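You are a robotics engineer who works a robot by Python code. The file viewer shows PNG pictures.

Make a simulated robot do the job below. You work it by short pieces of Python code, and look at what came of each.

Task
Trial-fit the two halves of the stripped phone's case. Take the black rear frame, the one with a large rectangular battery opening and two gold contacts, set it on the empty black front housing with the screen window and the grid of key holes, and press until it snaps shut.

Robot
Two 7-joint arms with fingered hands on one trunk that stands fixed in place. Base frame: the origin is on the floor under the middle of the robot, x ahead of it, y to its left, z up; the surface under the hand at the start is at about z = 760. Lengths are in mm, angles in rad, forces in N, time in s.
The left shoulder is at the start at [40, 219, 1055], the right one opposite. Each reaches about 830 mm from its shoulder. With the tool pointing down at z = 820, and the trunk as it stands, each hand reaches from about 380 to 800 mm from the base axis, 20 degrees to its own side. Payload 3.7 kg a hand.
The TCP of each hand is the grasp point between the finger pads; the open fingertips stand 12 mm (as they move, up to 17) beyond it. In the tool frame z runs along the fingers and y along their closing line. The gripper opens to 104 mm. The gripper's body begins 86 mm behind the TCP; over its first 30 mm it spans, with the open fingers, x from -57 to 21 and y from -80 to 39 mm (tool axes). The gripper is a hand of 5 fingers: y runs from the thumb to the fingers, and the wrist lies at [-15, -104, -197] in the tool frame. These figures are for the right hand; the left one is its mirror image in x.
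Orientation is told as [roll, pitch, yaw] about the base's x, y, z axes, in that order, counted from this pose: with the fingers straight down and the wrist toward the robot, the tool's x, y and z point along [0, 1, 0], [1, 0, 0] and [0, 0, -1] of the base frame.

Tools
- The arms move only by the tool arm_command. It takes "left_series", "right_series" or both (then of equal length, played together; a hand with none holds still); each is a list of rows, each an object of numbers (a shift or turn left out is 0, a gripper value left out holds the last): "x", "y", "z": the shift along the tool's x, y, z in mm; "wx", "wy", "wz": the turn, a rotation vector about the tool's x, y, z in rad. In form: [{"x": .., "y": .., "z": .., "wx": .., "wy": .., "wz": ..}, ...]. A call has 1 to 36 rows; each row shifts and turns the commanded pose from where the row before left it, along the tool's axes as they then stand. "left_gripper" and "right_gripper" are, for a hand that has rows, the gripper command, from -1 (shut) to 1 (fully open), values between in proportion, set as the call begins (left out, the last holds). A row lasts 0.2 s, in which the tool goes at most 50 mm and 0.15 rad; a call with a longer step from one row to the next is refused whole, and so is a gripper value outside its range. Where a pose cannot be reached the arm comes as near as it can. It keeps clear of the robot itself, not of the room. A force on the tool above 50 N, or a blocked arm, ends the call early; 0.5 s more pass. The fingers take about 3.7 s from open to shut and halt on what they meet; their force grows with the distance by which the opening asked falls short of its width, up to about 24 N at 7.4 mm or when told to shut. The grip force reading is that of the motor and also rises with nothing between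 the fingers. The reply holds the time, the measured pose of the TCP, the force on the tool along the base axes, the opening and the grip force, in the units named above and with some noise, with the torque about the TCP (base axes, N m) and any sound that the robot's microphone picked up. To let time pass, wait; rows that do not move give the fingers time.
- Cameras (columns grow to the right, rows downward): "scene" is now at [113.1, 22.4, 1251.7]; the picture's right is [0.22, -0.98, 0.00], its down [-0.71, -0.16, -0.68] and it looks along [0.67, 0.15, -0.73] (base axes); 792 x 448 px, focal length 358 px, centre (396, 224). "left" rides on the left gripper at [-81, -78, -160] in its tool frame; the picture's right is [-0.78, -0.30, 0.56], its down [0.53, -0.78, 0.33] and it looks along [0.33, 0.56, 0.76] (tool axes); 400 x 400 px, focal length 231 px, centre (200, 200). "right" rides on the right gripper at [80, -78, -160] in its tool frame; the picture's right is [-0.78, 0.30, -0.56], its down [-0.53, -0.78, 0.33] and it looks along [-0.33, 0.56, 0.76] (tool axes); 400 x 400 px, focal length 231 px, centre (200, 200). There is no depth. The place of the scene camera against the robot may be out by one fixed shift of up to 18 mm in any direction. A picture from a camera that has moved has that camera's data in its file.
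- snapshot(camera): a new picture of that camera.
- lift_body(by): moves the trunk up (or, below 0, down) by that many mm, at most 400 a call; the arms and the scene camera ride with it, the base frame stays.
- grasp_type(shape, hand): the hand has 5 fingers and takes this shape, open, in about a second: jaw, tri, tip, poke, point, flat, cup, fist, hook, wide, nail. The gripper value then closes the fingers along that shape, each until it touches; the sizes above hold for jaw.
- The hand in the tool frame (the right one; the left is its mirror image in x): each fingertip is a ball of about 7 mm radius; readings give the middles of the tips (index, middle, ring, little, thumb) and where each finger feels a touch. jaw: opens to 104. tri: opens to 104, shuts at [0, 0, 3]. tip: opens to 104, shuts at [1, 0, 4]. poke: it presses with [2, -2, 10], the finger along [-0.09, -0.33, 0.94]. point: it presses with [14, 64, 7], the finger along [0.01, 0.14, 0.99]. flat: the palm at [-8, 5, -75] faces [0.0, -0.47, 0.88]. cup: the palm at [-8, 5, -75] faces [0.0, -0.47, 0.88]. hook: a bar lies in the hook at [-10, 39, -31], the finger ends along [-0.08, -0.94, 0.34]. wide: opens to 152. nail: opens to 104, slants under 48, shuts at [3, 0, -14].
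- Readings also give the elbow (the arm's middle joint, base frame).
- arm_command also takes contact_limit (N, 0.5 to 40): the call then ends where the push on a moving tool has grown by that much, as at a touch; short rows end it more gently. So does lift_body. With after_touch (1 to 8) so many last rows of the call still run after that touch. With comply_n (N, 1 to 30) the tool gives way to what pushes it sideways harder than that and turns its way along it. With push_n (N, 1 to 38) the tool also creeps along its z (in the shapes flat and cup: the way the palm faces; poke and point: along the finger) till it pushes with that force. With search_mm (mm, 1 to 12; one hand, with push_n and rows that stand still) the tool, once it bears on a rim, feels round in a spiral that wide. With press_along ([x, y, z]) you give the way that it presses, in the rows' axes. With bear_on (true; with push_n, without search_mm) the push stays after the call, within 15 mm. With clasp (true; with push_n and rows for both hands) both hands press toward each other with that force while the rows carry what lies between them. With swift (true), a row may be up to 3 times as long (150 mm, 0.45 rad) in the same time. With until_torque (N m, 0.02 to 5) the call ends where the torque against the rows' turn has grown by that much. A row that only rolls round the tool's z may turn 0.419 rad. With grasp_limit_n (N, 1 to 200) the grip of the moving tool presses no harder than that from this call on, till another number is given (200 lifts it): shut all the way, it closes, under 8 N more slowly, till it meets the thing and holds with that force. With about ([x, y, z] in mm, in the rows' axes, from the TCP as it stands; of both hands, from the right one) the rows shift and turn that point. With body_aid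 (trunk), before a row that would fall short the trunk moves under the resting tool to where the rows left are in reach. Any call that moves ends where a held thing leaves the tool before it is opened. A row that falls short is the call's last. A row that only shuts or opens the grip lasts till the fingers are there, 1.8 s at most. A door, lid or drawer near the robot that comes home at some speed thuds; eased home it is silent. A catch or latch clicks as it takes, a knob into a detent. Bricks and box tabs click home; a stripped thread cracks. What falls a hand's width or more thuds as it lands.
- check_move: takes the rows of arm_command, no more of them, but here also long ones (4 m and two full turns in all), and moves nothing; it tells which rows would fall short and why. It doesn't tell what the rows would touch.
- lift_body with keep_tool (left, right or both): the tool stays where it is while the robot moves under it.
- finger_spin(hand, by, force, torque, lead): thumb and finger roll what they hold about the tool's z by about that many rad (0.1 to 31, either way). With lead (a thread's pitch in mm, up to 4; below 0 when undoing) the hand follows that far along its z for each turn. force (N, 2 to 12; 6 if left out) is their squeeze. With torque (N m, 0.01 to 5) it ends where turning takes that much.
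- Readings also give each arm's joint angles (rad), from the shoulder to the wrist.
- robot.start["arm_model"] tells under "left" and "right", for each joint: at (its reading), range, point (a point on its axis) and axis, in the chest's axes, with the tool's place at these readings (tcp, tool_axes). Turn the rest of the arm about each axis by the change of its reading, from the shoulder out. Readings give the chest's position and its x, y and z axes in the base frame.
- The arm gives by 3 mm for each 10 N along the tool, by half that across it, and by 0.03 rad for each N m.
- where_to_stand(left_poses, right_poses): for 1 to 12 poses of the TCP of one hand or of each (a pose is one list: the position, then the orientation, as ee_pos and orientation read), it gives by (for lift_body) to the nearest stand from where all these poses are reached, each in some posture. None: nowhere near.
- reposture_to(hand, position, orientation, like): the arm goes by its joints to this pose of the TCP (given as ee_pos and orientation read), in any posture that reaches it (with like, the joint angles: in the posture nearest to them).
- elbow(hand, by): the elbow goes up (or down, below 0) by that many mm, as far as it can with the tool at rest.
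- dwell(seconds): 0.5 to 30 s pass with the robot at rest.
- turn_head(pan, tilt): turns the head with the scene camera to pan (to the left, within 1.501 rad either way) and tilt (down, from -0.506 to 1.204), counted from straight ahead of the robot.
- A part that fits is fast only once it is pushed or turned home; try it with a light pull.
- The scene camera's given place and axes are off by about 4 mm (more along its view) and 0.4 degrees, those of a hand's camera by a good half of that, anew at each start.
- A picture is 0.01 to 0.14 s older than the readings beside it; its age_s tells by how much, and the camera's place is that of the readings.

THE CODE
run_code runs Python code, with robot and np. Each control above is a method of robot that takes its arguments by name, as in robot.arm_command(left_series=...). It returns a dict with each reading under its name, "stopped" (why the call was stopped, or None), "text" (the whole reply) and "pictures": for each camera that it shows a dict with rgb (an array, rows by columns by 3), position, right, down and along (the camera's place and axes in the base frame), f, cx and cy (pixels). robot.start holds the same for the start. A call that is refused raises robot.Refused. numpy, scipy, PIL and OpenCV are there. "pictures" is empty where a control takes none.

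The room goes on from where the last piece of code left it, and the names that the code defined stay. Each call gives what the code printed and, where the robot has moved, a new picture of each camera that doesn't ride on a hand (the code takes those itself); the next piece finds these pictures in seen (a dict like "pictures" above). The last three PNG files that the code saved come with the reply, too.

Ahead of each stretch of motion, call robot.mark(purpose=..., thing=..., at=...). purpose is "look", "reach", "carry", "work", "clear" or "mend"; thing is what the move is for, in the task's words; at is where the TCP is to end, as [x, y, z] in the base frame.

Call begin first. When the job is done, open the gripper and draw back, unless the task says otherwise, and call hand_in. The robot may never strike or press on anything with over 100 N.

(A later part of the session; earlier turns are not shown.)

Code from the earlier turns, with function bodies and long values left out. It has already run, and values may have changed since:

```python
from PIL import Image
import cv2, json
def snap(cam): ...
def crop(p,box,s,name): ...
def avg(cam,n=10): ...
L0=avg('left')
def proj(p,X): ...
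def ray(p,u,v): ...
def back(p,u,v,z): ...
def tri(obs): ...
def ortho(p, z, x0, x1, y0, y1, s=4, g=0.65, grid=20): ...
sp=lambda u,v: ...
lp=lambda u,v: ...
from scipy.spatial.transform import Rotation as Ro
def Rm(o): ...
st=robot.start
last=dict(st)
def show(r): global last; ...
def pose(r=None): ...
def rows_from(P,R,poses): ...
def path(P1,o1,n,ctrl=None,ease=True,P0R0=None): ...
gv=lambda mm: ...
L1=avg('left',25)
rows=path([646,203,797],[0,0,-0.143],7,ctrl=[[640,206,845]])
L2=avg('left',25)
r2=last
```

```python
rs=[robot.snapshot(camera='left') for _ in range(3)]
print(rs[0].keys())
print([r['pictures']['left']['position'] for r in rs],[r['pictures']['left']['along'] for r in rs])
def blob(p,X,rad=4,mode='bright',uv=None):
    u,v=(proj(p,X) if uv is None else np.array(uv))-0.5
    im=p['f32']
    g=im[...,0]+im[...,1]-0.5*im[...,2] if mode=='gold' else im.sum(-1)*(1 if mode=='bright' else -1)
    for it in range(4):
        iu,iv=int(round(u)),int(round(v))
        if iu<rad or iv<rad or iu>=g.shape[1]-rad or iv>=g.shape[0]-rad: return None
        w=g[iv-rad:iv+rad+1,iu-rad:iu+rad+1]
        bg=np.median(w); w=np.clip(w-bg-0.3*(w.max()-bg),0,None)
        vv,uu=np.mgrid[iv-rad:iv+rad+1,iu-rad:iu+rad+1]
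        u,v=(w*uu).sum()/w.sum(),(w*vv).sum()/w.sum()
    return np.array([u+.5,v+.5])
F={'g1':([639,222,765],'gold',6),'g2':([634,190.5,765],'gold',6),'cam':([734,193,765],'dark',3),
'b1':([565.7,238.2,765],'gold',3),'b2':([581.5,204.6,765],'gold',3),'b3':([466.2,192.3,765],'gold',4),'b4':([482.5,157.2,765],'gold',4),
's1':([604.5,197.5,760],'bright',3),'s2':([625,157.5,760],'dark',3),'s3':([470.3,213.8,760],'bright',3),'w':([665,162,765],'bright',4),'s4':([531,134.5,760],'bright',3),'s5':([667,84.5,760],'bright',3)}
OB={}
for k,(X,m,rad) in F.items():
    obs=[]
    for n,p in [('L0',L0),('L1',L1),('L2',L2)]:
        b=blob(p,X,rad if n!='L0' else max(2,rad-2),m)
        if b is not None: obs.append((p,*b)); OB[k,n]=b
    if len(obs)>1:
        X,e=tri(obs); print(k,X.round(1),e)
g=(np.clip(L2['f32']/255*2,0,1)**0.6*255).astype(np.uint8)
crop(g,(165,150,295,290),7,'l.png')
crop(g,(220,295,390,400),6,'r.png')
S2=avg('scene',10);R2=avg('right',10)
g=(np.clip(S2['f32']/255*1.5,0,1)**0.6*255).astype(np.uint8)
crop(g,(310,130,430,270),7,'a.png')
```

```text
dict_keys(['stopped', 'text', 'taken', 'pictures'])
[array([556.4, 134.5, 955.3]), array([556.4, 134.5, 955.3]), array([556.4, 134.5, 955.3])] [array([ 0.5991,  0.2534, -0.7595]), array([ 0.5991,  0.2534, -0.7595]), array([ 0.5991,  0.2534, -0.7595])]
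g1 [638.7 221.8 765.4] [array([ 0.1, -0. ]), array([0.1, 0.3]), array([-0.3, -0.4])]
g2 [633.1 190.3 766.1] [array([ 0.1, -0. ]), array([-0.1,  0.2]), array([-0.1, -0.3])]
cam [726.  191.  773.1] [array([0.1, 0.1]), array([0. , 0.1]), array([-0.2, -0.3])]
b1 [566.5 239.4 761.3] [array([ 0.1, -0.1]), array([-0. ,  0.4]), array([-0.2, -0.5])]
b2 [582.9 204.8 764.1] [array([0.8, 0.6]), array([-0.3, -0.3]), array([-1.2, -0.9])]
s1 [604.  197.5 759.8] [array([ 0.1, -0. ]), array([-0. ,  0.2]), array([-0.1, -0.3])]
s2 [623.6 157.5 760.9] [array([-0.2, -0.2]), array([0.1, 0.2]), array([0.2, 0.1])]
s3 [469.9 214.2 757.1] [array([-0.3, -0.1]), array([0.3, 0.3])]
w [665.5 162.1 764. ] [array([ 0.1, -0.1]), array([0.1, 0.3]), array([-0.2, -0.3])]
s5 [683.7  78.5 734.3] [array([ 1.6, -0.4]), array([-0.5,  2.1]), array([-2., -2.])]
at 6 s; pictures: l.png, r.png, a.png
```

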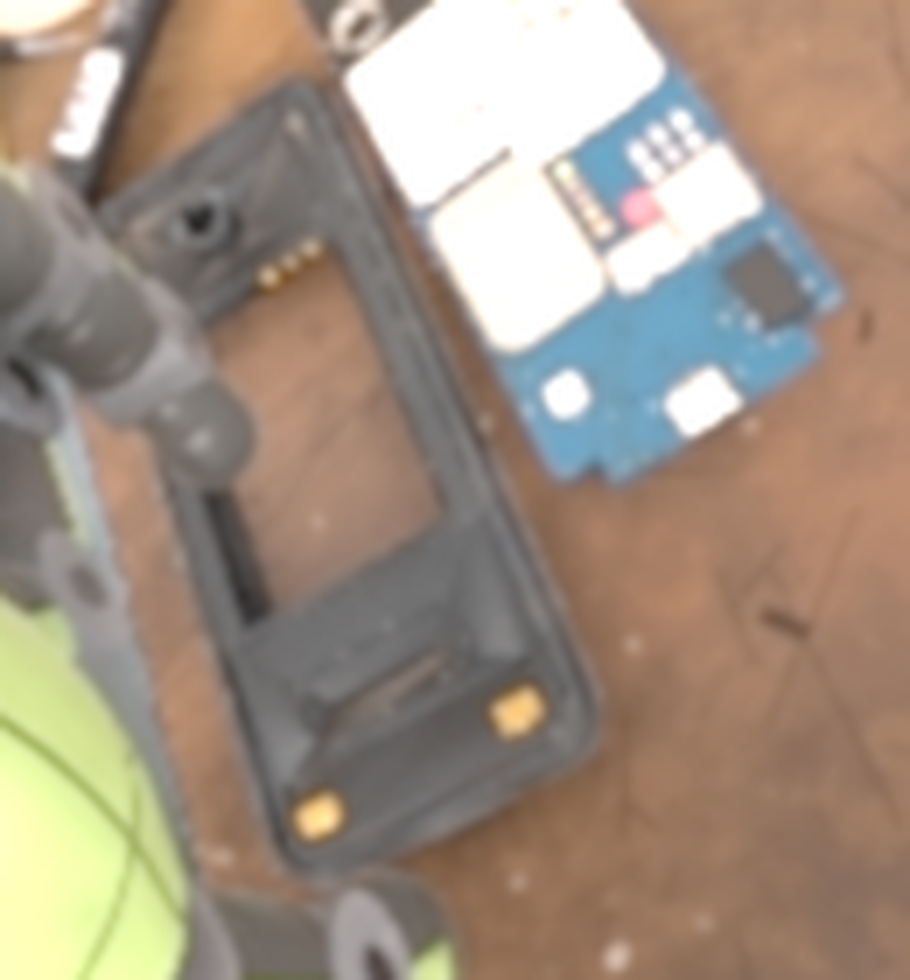

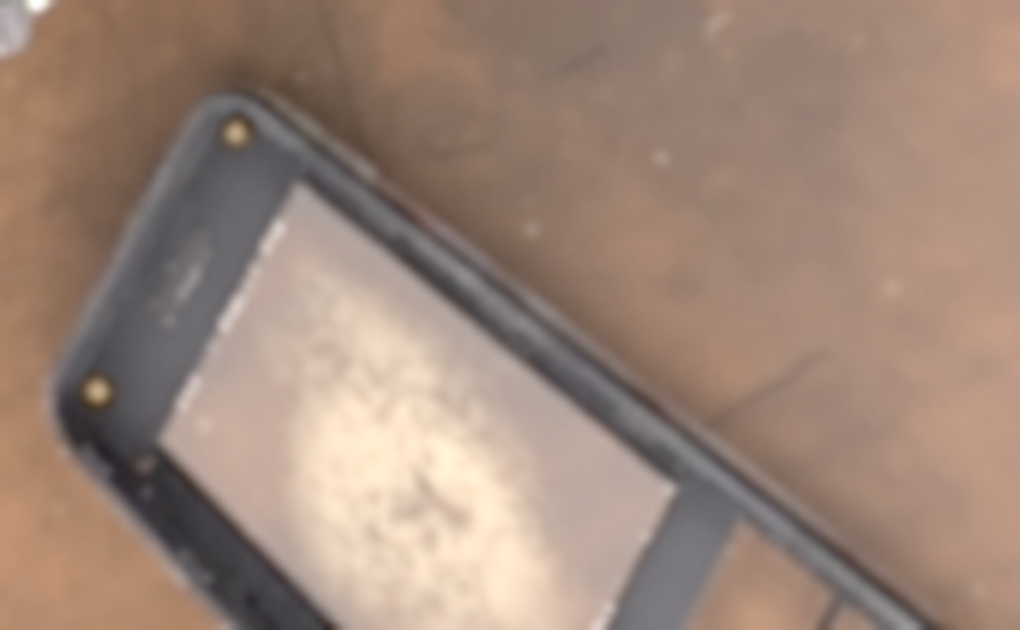

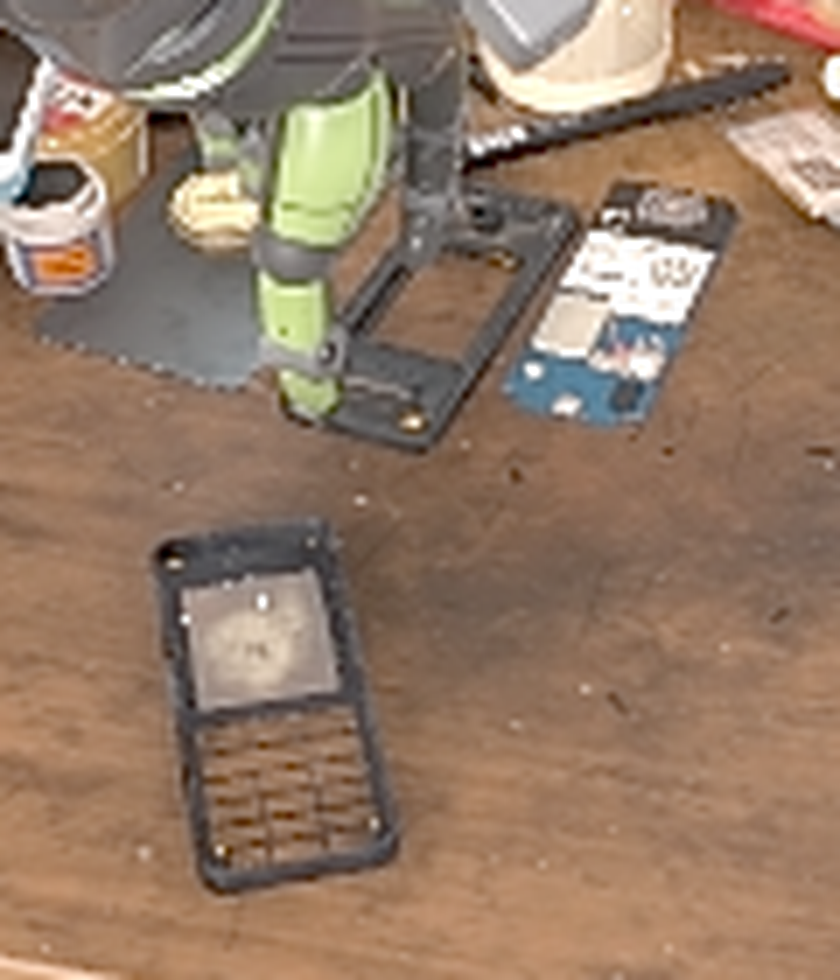

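```python
P,R=pose(r2)
for t in [r2['left_fingertips'][0],r2['left_fingertips'][4]]:
    print(proj(L2,P+R@np.array(t)))
def lortho(p,O,Rl,h,u0,u1,v0,v1,s=6,gain=2,g=0.6,grid=10,raw=False):
    us=u1-(np.arange(int((u1-u0)*s))+.5)/s; vs=v1-(np.arange(int((v1-v0)*s))+.5)/s
    U,V=np.meshgrid(us,vs,indexing='ij')
    X=np.stack([U,V,np.full_like(U,h)],-1)@Rl.T+O
    uv=proj(p,X).astype(np.float32)-0.5
    im=cv2.remap(p['f32'],uv[...,0],uv[...,1],cv2.INTER_CUBIC)
    if raw: return im,us,vs
    im=(np.clip(im/255*gain,0,1)**g*255).astype(np.uint8).copy()
    if grid:
        for x in range(int(np.ceil(u0/grid))*grid,int(u1),grid):
            r=int((u1-x)*s); cv2.putText(im,str(x),(0,r),0,0.4,(0,255,255),1)
            for y in range(int(np.ceil(v0/grid))*grid,int(v1),grid):
                cv2.circle(im,(int((v1-y)*s),r),1,(0,255,255),-1)
        for y in range(int(np.ceil(v0/grid))*grid,int(v1),grid):
            cv2.putText(im,str(y),(int((v1-y)*s)-8,12),0,0.4,(0,255,255),1)
    return im
Rz=lambda a:Ro.from_euler('z',a).as_matrix()
OF=np.array([687.5,198.,760]);RF=Rz(-0.153)
Image.fromarray(np.hstack([lortho(p,OF,RF,0,-70,75,-35,38) for p in [L0,L1,L2]])).save('a.png')
for p in [L0,L1,L2]: print(RF.T@(p['position']-OF))
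OH=np.array([524.5,198.3,760]);RH=Rz(0.432)
Image.fromarray(np.hstack([lortho(p,OH,RH,0,-70,70,-35,35) for p in [L0,L1,L2]])).save('r.png')
for p in [L0,L1,L2]: print(RH.T@(p['position']-OH))
im=cv2.resize((np.clip(L2['f32']/255*2,0,1)**0.6*255).astype(np.uint8),None,fx=7,fy=7,interpolation=cv2.INTER_CUBIC)
for t in [r2['left_fingertips'][0],r2['left_fingertips'][4]]:
    X=P+R@np.array(t);uv=proj(L2,X)*7
    cv2.circle(im,tuple(int(a) for a in uv),int(7*7*L2['f']/((X-L2['position'])@L2['along'])),(255,0,0),1)
Image.fromarray(im[170*7:320*7,160*7:270*7]).save('l.png')
```

```text
[195.55070935 211.88954634]
[221.10432763 284.594959  ]
[-285.04019734   47.31147746  408.1       ]
[-211.46826468  -58.41089824  265.2       ]
[-119.89089175  -82.73834707  195.3       ]
[-63.61647414 128.32460488 408.1       ]
[-60.65849526  -0.44379327 265.2       ]
[  2.25706513 -71.29485014 195.3       ]
at 6 s; pictures: a.png, r.png, l.png
```

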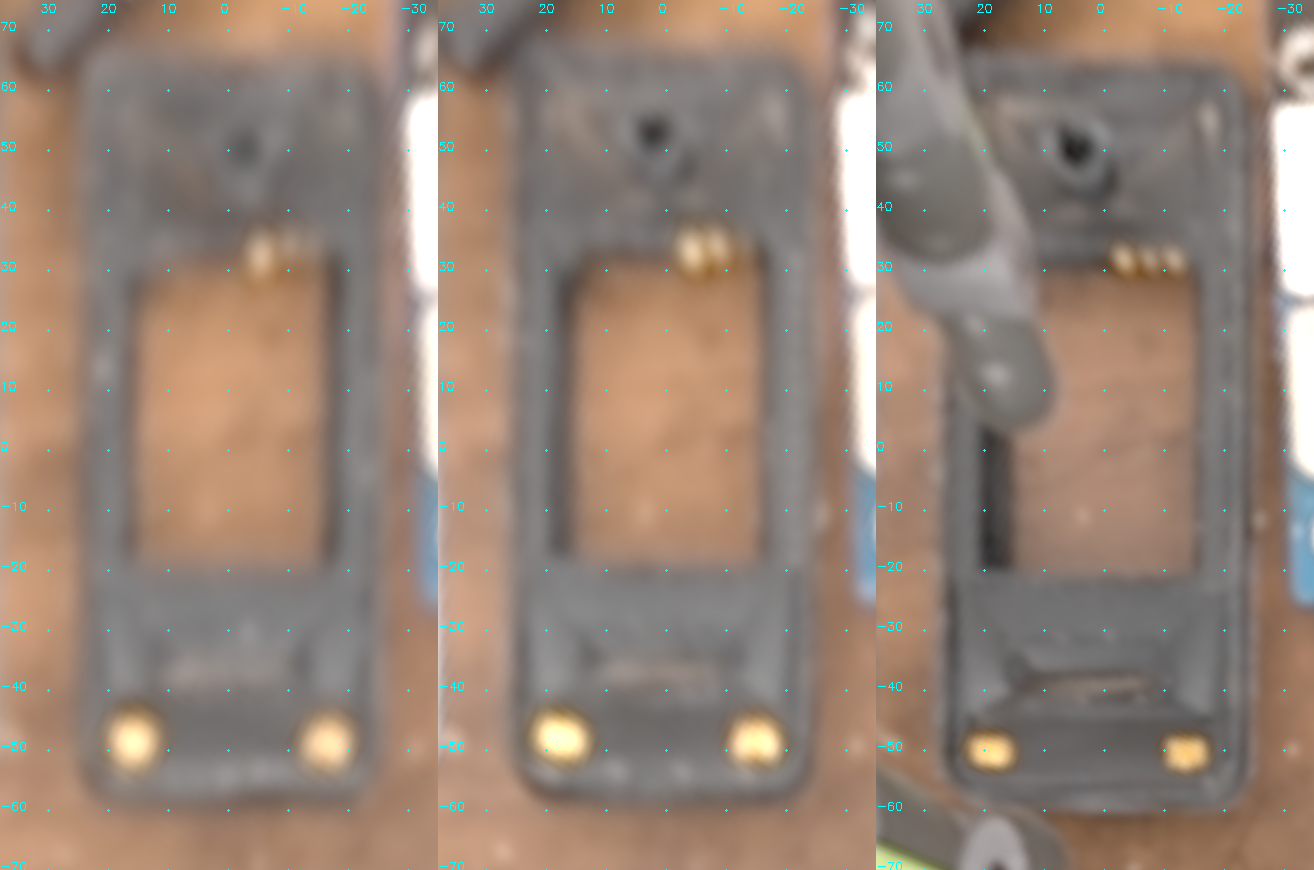

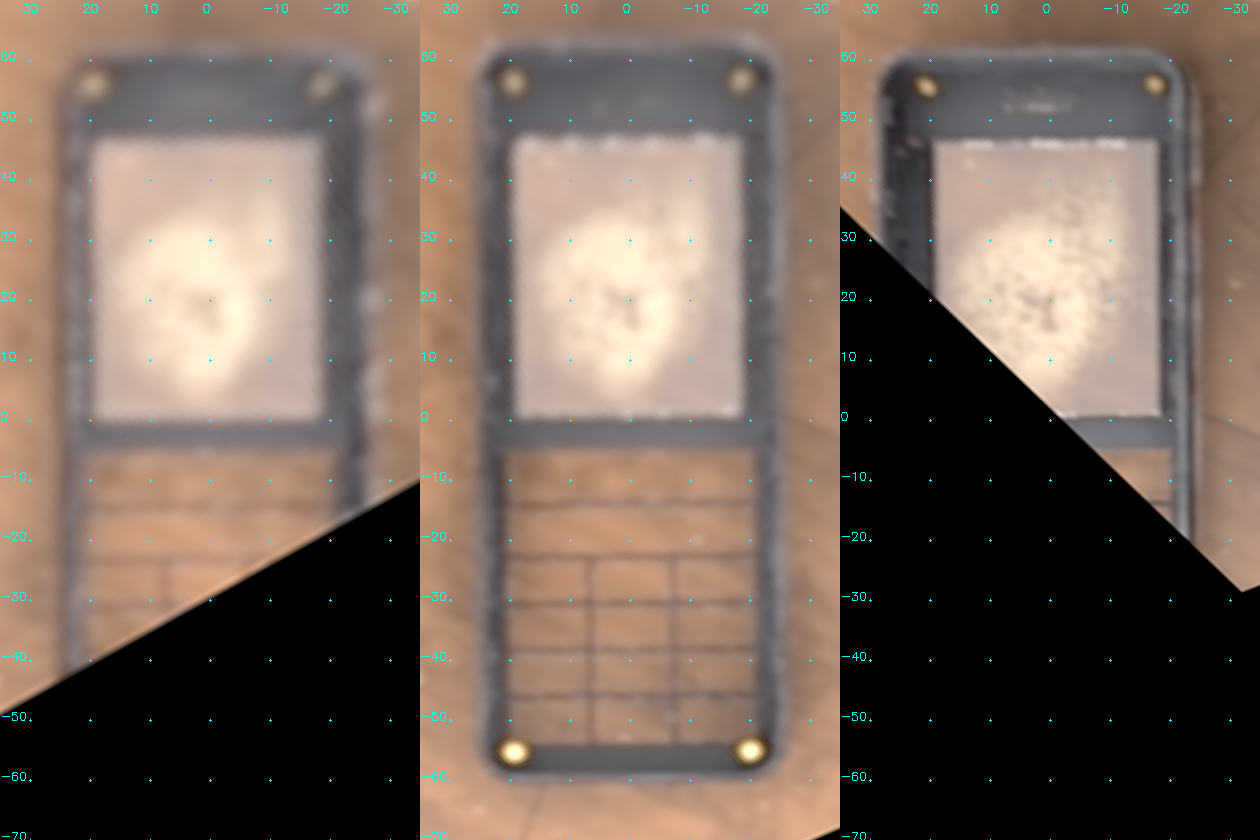

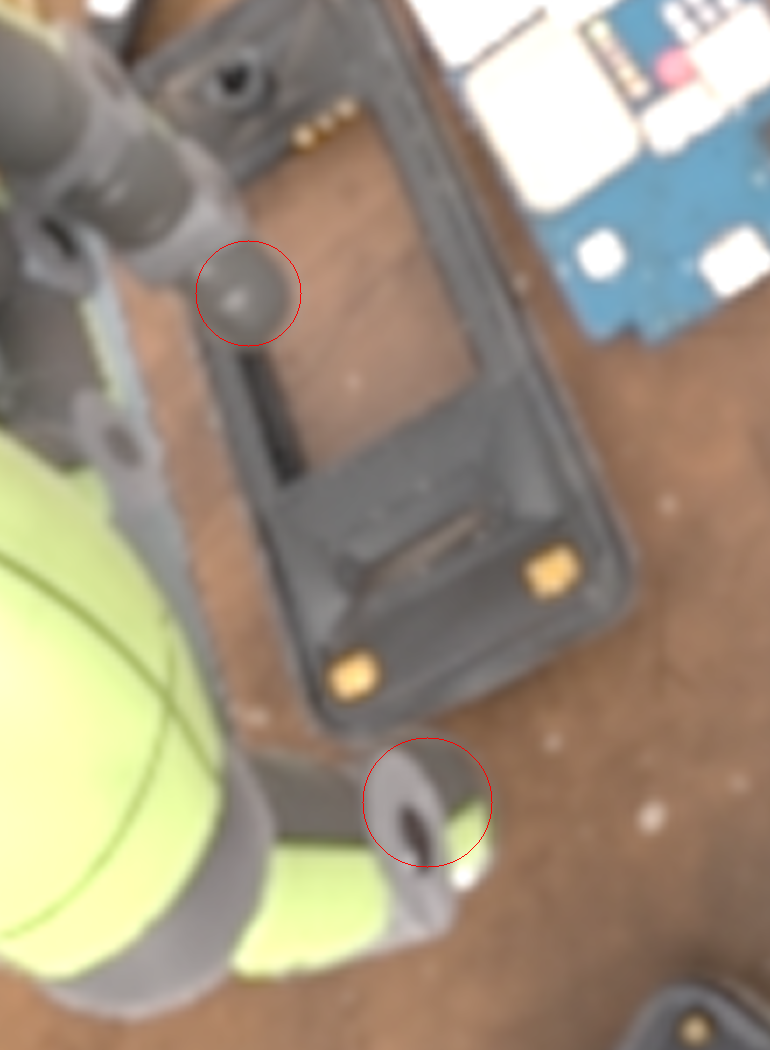

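```python
G=OF+RF@np.array([-41.5,-0.5,0]); G[2]=769.0
print(G)
og=[0,-0.02,-0.146]
robot.mark(purpose='reach',thing='black rear frame',at=[float(G[0]),float(G[1]),771])
P,R=pose()
mid=G+[0,0,7]
rows=path(mid,og,4,ease=False,ctrl=[G+[0,0,16]])+path(G,og,5,ease=False,P0R0=(mid,Rm(og)))
show(robot.arm_command(left_series=rows,contact_limit=2.5))
L3=avg('left',10); r3=last
def view(p,name='l.png',box=(160,140,290,320),s=6):
    g=(np.clip(p['f32']/255*2,0,1)**0.6*255).astype(np.uint8); crop(g,box,s,name)
view(L3)
Image.fromarray(np.hstack([lortho(p,OF,RF,0,-80,75,-35,38) for p in [L2,L3]])).save('a.png')
P,R=pose()
for i in (0,4): print(RF.T@(P+R@np.array(last['left_fingertips'][i])-OF))
```

```text
[646.40858805 203.83059725 769.        ]
{'t': 8.0, 'stopped': "stopped in row 9 (left hand): the force on the tool changed by as much as was asked; the commanded pose now lies on the row's line, as far along as the tool got", 'left_ee_pos': [647.7, 203.9, 773.6], 'left_orientation': [-0.002, -0.022, -0.151], 'left_wrist_force': [-0.2, 0.7, 1.1], 'left_ft_torque': [0.0, -0.03, -0.04], 'left_opening': 54.3, 'left_grip_force': 0.0, 'left_fingertips': [[0.0, 33.3, 3.9], [9.6, -3.6, -46.6], [25.7, -7.2, -56.7], [36.2, -7.3, -62.2], [-0.2, -34.7, 3.1]], 'left_elbow': [287.1, 378.7, 934.1]}
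  | left_touch: [-, -, -, -, [-3.8, -38.4, 11.9]]
  | left joints allow a turn about the tool's z of: [1.222, -1.745]
  | stopped in row 9 (left hand): the force on the tool changed by as much as was asked; the commanded pose now lies on the row's line, as far along as the tool got
[-6.85656769 -0.1756365  10.43349247]
[-74.85718689  -0.51003791   9.73781785]
at 8 s; pictures: scene, l.png, a.png
```

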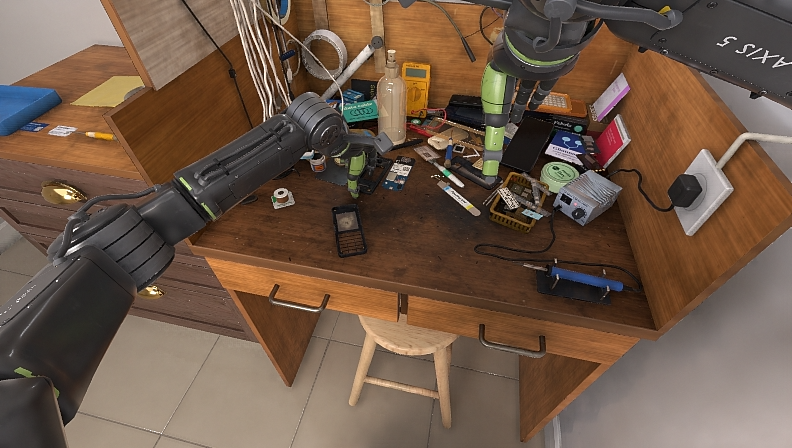

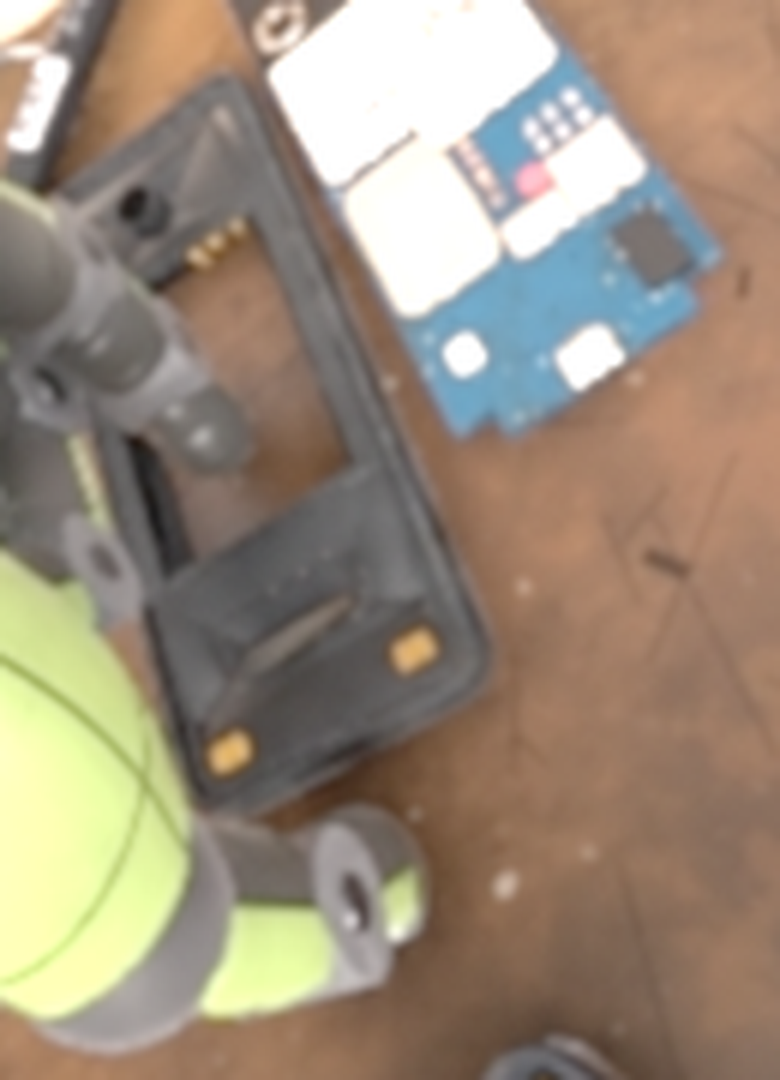

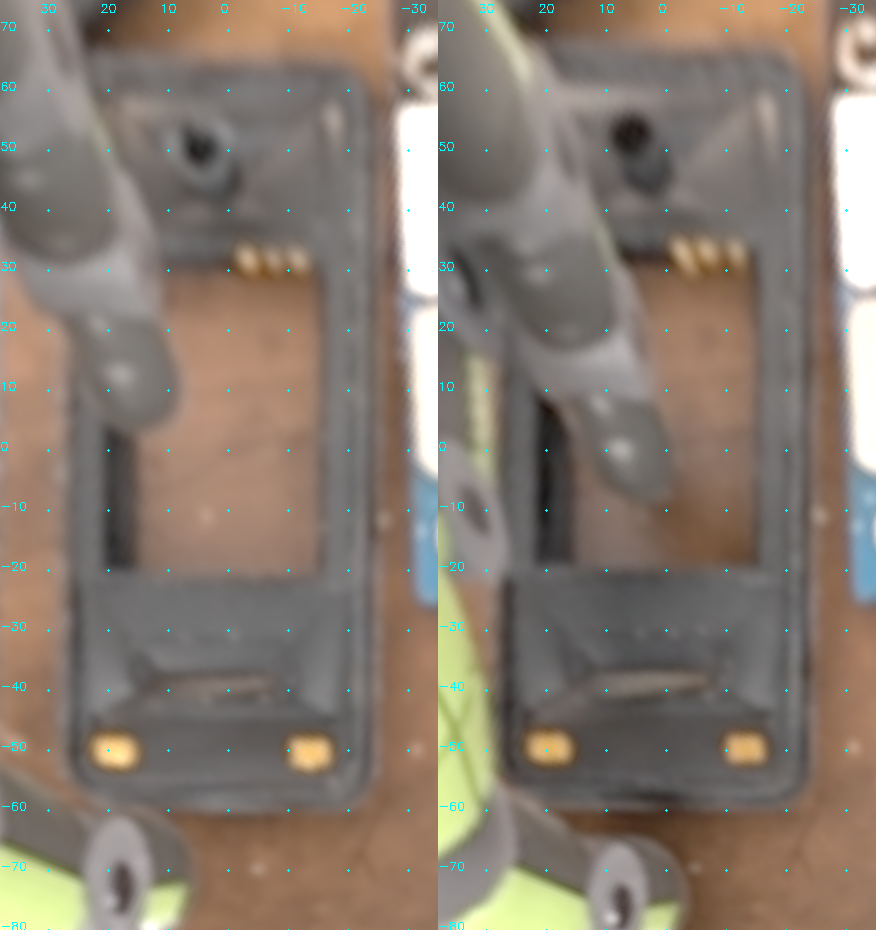

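```python
rows=[dict(wx=0.011,z=0.35,y=-0.4),dict(wx=0.011,z=0.35,y=-0.4)]+[dict() for _ in range(7)]
show(robot.arm_command(left_series=rows,left_gripper=-1,grasp_limit_n=9,push_n=2))
L4=avg('left',10); r4=last
view(L4)
Image.fromarray(np.hstack([lortho(p,OF,RF,0,-80,75,-35,38) for p in [L3,L4]])).save('a.png')
P,R=pose()
for i in (0,4): print(RF.T@(P+R@np.array(last['left_fingertips'][i])-OF))
```

```text
{'t': 10.1, 'stopped': None, 'left_ee_pos': [647.2, 204.3, 773.4], 'left_orientation': [0.0, -0.006, -0.152], 'left_wrist_force': [0.1, -0.2, 5.1], 'left_ft_torque': [0.0, 0.02, 0.0], 'left_opening': 27.2, 'left_grip_force': 5.4, 'left_fingertips': [[0.4, 20.0, 3.8], [9.7, -4.7, -54.4], [24.8, -7.0, -60.5], [35.9, -7.1, -68.0], [0.3, -23.8, 2.8]], 'left_elbow': [290.5, 377.9, 934.5]}
  | left_mean force: [0.34, -0.25, 2.86]
  | left_touch: [[0.2, 16.7, 7.5], -, -, -, [-0.3, -20.3, 8.1]]
  | left joints allow a turn about the tool's z of: [1.047, -1.571]
[-20.76734197   0.50455574   9.72006768]
[-64.57243164   0.36075058  10.45725126]
at 10 s; pictures: scene, l.png, a.png
```

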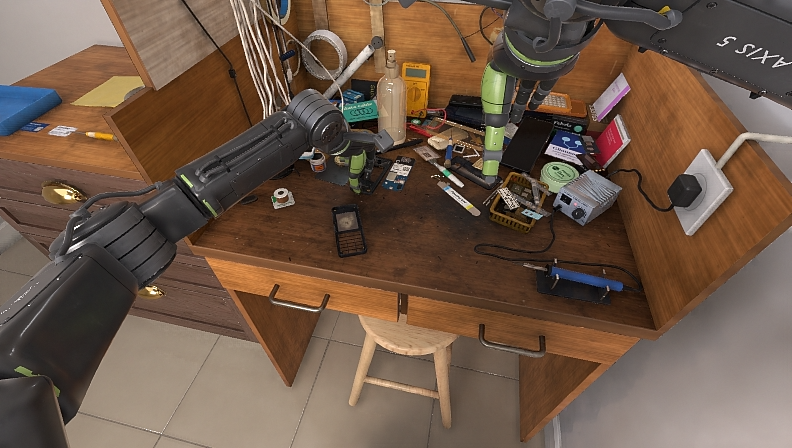

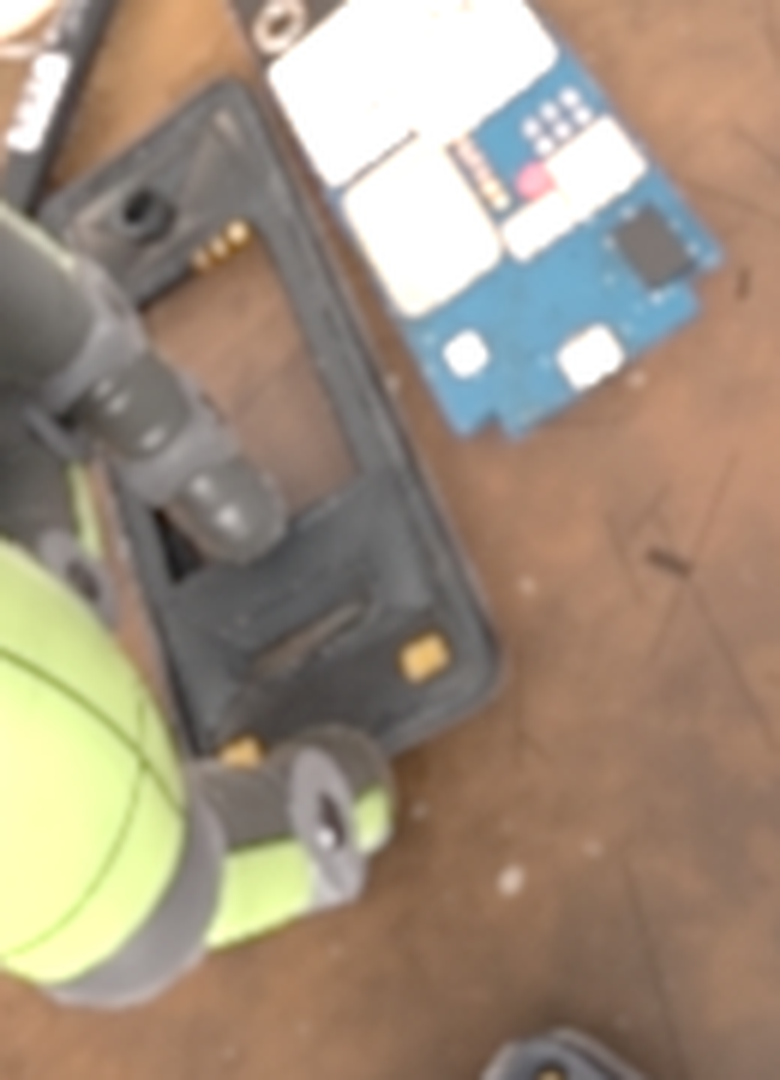

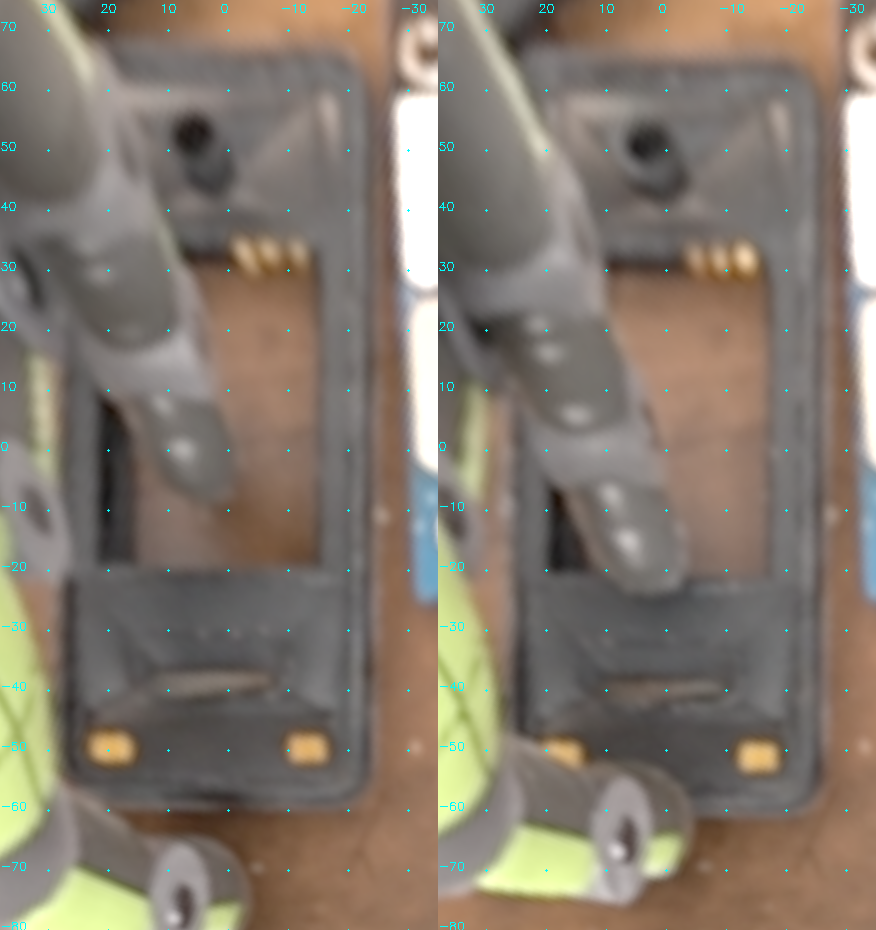

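```python
show(robot.dwell(seconds=0.6))
L4=avg('left',10); r4=last
view(L4)
```

```text
{'t': 10.7, 'stopped': None, 'left_ee_pos': [647.1, 203.8, 775.6], 'left_orientation': [0.0, -0.006, -0.152], 'left_wrist_force': [0.1, 1.3, 6.2], 'left_ft_torque': [0.04, 0.03, 0.01], 'left_opening': 27.2, 'left_grip_force': 6.7, 'left_fingertips': [[-0.6, 16.5, 2.8], [9.7, -4.7, -54.4], [24.8, -7.0, -60.5], [35.9, -7.1, -68.0], [-1.0, -19.1, 1.8]], 'left_elbow': [290.5, 377.9, 934.5]}
  | left_mean force: [0.01, -0.22, 4.76]
  | left_touch: [[1.7, 16.8, 10.5], -, -, -, [0.1, -18.8, 8.9]]
at 11 s; pictures: scene, l.png
```

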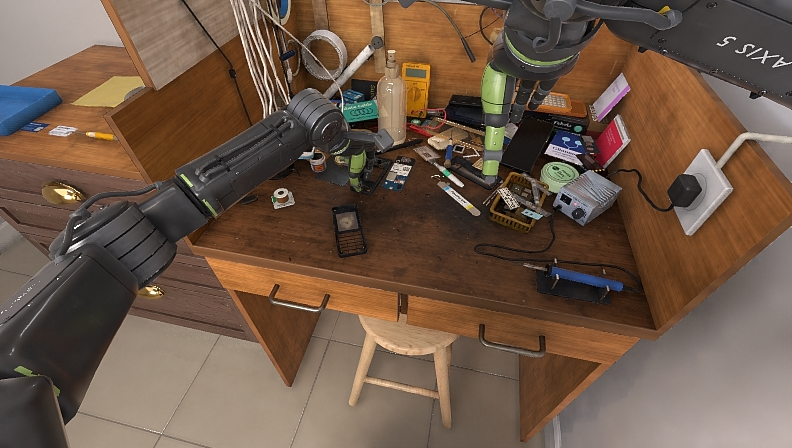

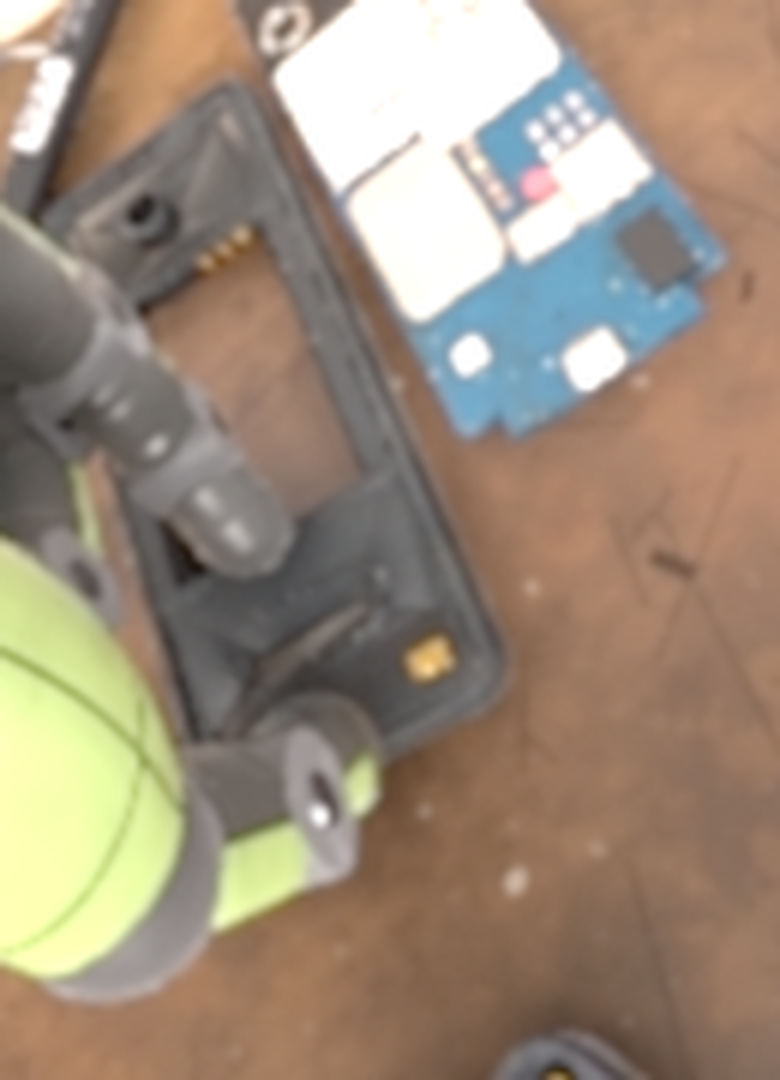

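```python
robot.mark(purpose='mend',thing='black rear frame',at=[646,203,792])
show(robot.arm_command(left_series=path([646,203,792],[0,0,-0.146],3),left_gripper=gv(48)))
show(robot.grasp_type(shape='nail',hand='left'))
robot.mark(purpose='reach',thing='black rear frame',at=[646,203,760])
show(robot.arm_command(left_series=path([646,203,785],[0,0,-0.146],9),left_gripper=gv(47)))
L5=avg('left',15); r5=last
view(L5)
Image.fromarray(np.hstack([lortho(p,OF,RF,0,-80,75,-35,38) for p in [L2,L5]])).save('a.png')
P,R=pose()
for i in range(5): print(RF.T@(P+R@np.array(last['left_fingertips'][i])-OF))
```

```text
{'t': 11.8, 'stopped': None, 'left_ee_pos': [646.4, 203.4, 789.5], 'left_orientation': [-0.002, 0.003, -0.142], 'left_wrist_force': [0.0, -1.2, 1.2], 'left_ft_torque': [-0.05, 0.02, -0.01], 'left_opening': 46.8, 'left_grip_force': 0.1, 'left_fingertips': [[0.1, 31.0, 3.6], [7.6, -4.1, -47.0], [25.1, -7.0, -55.7], [36.7, -6.4, -62.7], [-0.3, -31.7, 2.9]], 'left_elbow': [292.1, 375.5, 940.6]}
  | left joints allow a turn about the tool's z of: [1.222, -1.745]
{'t': 12.7, 'stopped': None, 'left_ee_pos': [646.3, 203.5, 789.2], 'left_orientation': [-0.002, 0.003, -0.142], 'left_wrist_force': [-0.4, 0.1, 0.1], 'left_ft_torque': [0.01, 0.01, -0.02], 'left_opening': 98.0, 'left_grip_force': 0.0, 'left_fingertips': [[0.3, 59.2, 2.1], [7.6, -4.1, -47.0], [25.1, -7.0, -55.7], [36.3, -8.1, -62.4], [0.0, -58.7, 1.6]], 'left_elbow': [292.1, 375.5, 940.6]}
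{'t': 16.2, 'stopped': None, 'left_ee_pos': [645.3, 202.2, 785.4], 'left_orientation': [-0.001, 0.001, -0.152], 'left_wrist_force': [-0.5, -0.2, 0.1], 'left_ft_torque': [0.02, 0.01, -0.01], 'left_opening': 48.4, 'left_grip_force': 0.0, 'left_fingertips': [[-1.0, 30.8, -13.7], [7.6, -4.1, -47.0], [24.6, -6.8, -55.0], [37.5, -7.6, -61.2], [-2.2, -31.6, -14.3]], 'left_elbow': [293.9, 374.7, 938.3]}
  | left joints allow a turn about the tool's z of: [1.222, -1.745]
[-11.53247223  -3.23598745  39.0701863 ]
[-46.40777926   5.36243724  72.396453  ]
[-49.11680156  22.36772822  80.38214502]
[-49.92351986  35.27312151  86.57003882]
[-73.93060923  -4.49778561  39.73378569]
at 16 s; pictures: scene, l.png, a.png
```

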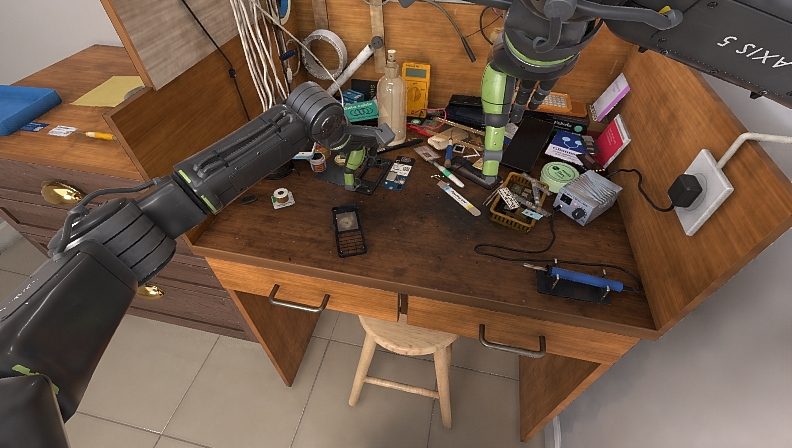

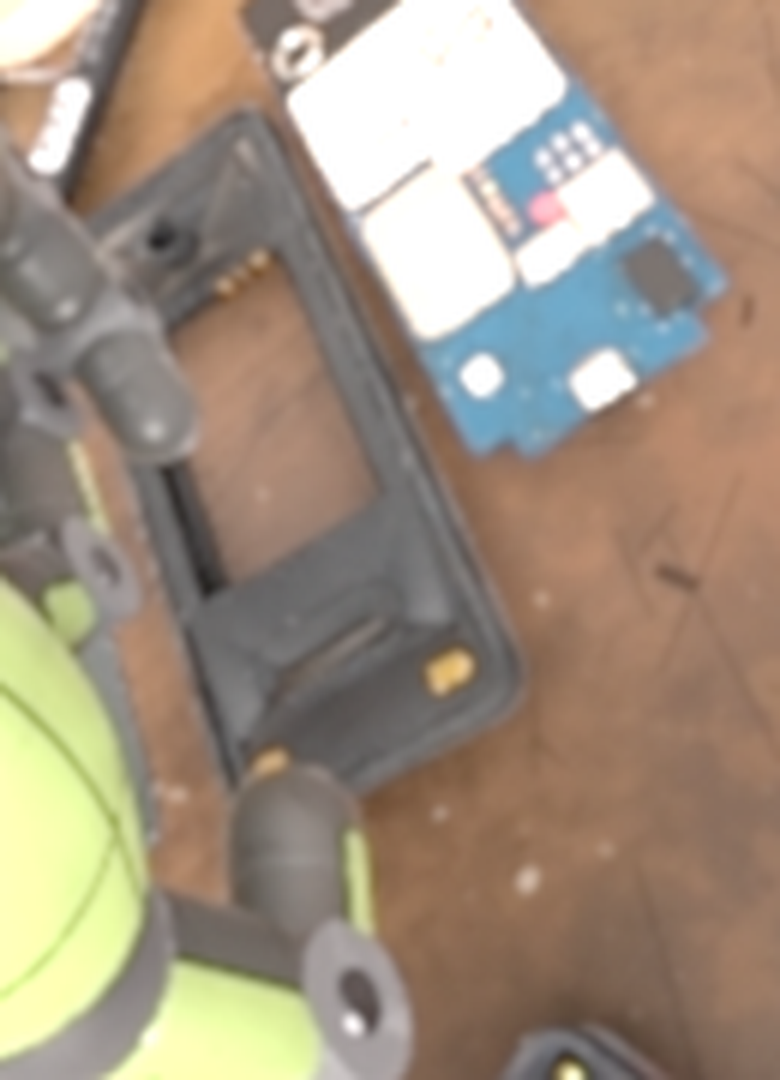

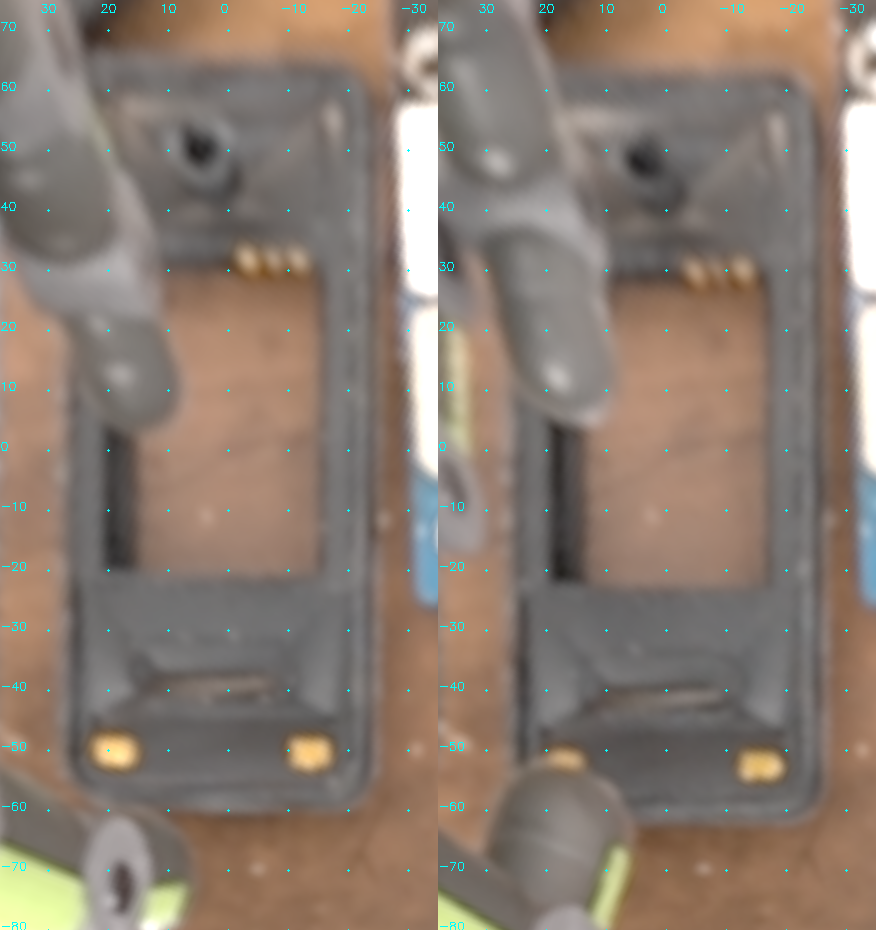

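```python
P,R=pose()
G=P+RF@np.array([-1.3,2.0,0]); G[2]=751
og=[0,0,-0.152]
mid=G+[0,0,9]
rows=path(mid,og,5,ease=False,ctrl=[G+[0,0,20]])+path(G,og,6,ease=False,P0R0=(mid,Rm(og)))
show(robot.arm_command(left_series=rows,contact_limit=2.5))
L6=avg('left',15); r6=last
view(L6,box=(150,140,280,320))
Image.fromarray(np.hstack([lortho(p,OF,RF,0,-80,75,-35,38) for p in [L5,L6]])).save('a.png')
P,R=pose()
for i in (0,4): print(RF.T@(P+R@np.array(last['left_fingertips'][i])-OF))
```

```text
{'t': 19.1, 'stopped': "stopped in row 11 (left hand): the force on the tool changed by as much as was asked; the commanded pose now lies on the row's line, as far along as the tool got", 'left_ee_pos': [645.2, 205.5, 754.9], 'left_orientation': [-0.001, 0.001, -0.152], 'left_wrist_force': [-0.5, 0.2, 0.6], 'left_ft_torque': [0.0, 0.02, 0.02], 'left_opening': 47.5, 'left_grip_force': 0.1, 'left_fingertips': [[-1.3, 29.9, -13.8], [7.6, -4.1, -47.0], [24.6, -6.8, -55.0], [37.5, -7.6, -61.2], [-1.3, -30.5, -13.7]], 'left_elbow': [287.9, 373.7, 926.1]}
  | left_touch: [[-4.6, 27.2, -6.1], -, -, -, [3.6, -26.2, -5.8]]
  | left joints allow a turn about the tool's z of: [1.047, -1.571]
  | stopped in row 11 (left hand): the force on the tool changed by as much as was asked; the commanded pose now lies on the row's line, as far along as the tool got
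[-13.0338354   -0.29057699   8.6713862 ]
[-73.4338749   -0.35107705   8.63178629]
at 19 s; pictures: scene, l.png, a.png
```

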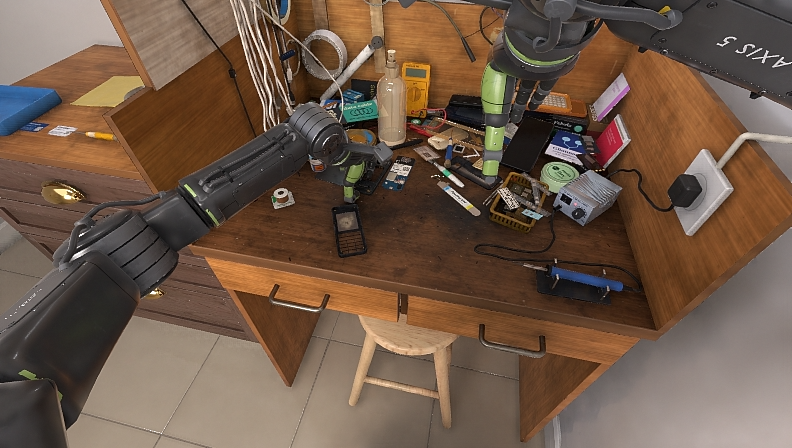

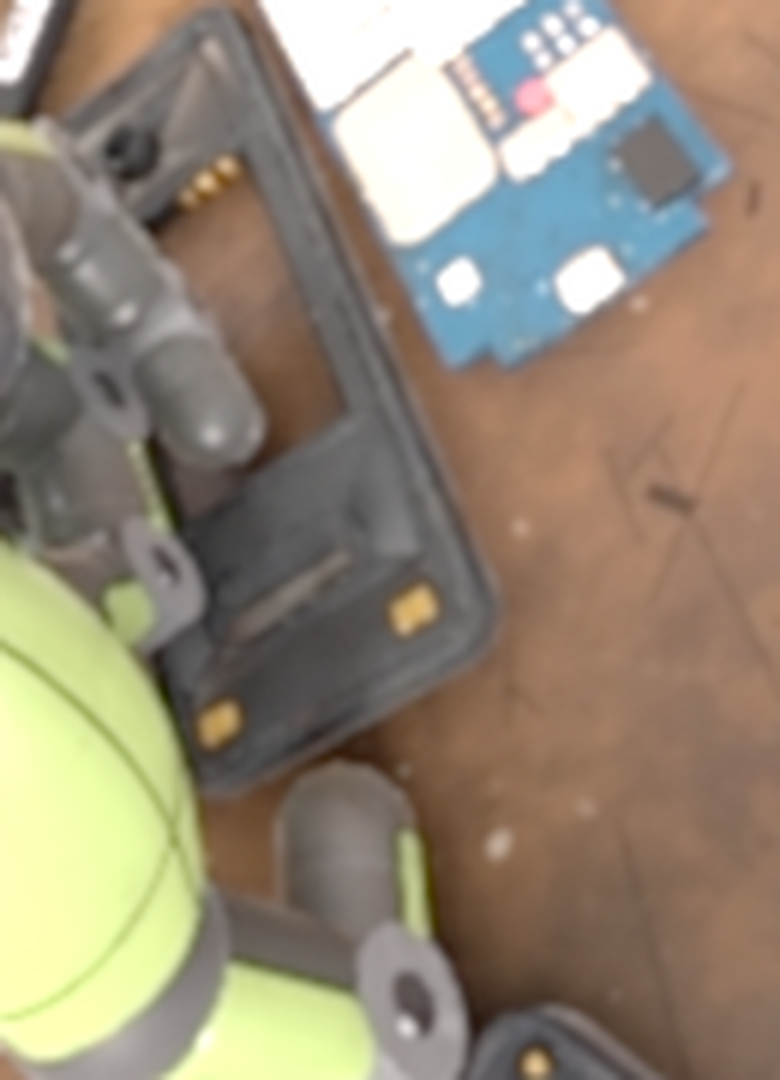

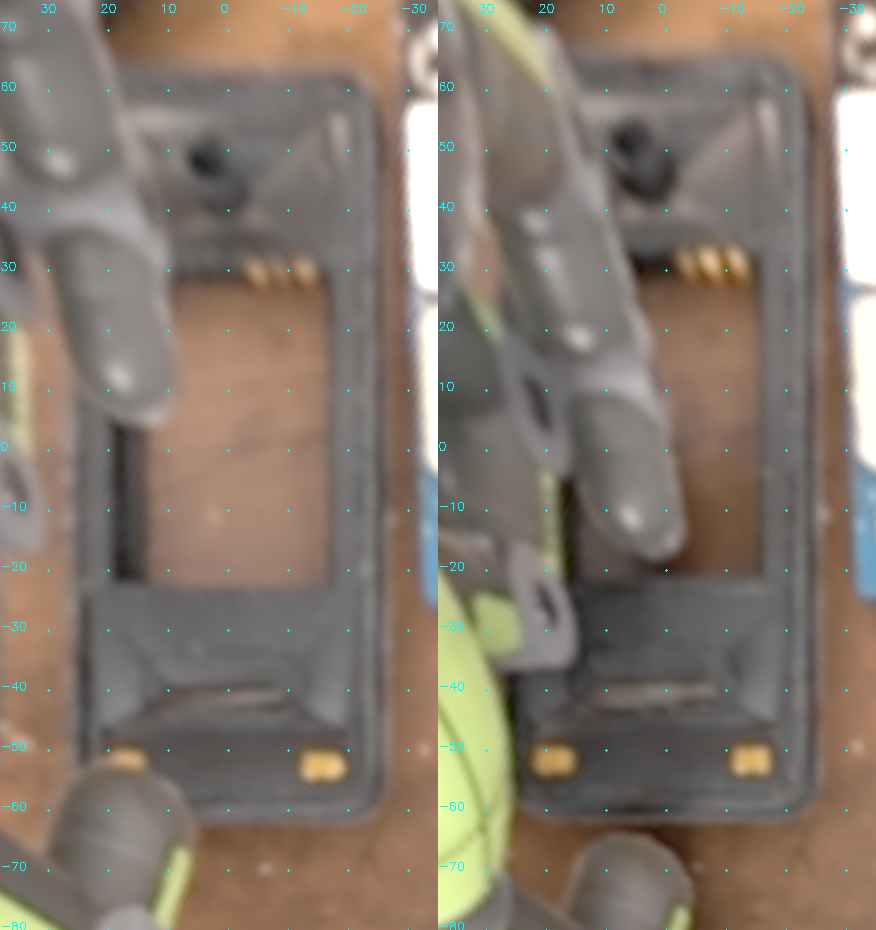

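```python
show(robot.arm_command(left_series=[dict() for _ in range(10)],left_gripper=-1,grasp_limit_n=5,push_n=3))
L7=avg('left',15); r7=last
view(L7,box=(150,140,280,320))
Image.fromarray(np.hstack([lortho(p,OF,RF,0,-80,75,-35,38) for p in [L6,L7]])).save('a.png')
P,R=pose()
for i in (0,4): print(RF.T@(P+R@np.array(last['left_fingertips'][i])-OF))
```

```text
{'t': 22.2, 'stopped': None, 'left_ee_pos': [645.1, 205.0, 753.3], 'left_orientation': [-0.001, 0.001, -0.152], 'left_wrist_force': [-1.4, 1.3, 2.9], 'left_ft_torque': [-0.04, -0.03, 0.02], 'left_opening': 32.1, 'left_grip_force': 5.2, 'left_fingertips': [[-2.1, 22.7, -13.6], [7.7, -3.4, -56.9], [25.4, -5.0, -64.4], [36.6, -6.0, -68.4], [-2.3, -24.7, -15.0]], 'left_elbow': [285.4, 375.2, 926.2]}
  | left_mean force: [-0.88, 0.34, 3.21]
  | left_touch: [[-2.4, 18.2, -11.0], -, -, -, [0.1, -18.8, -11.4]]
  | left joints allow a turn about the tool's z of: [1.047, -1.571]
[-20.25585714  -1.60737592   6.8793864 ]
[-67.65421095  -1.85337428   8.32698499]
at 22 s; pictures: scene, l.png, a.png
```

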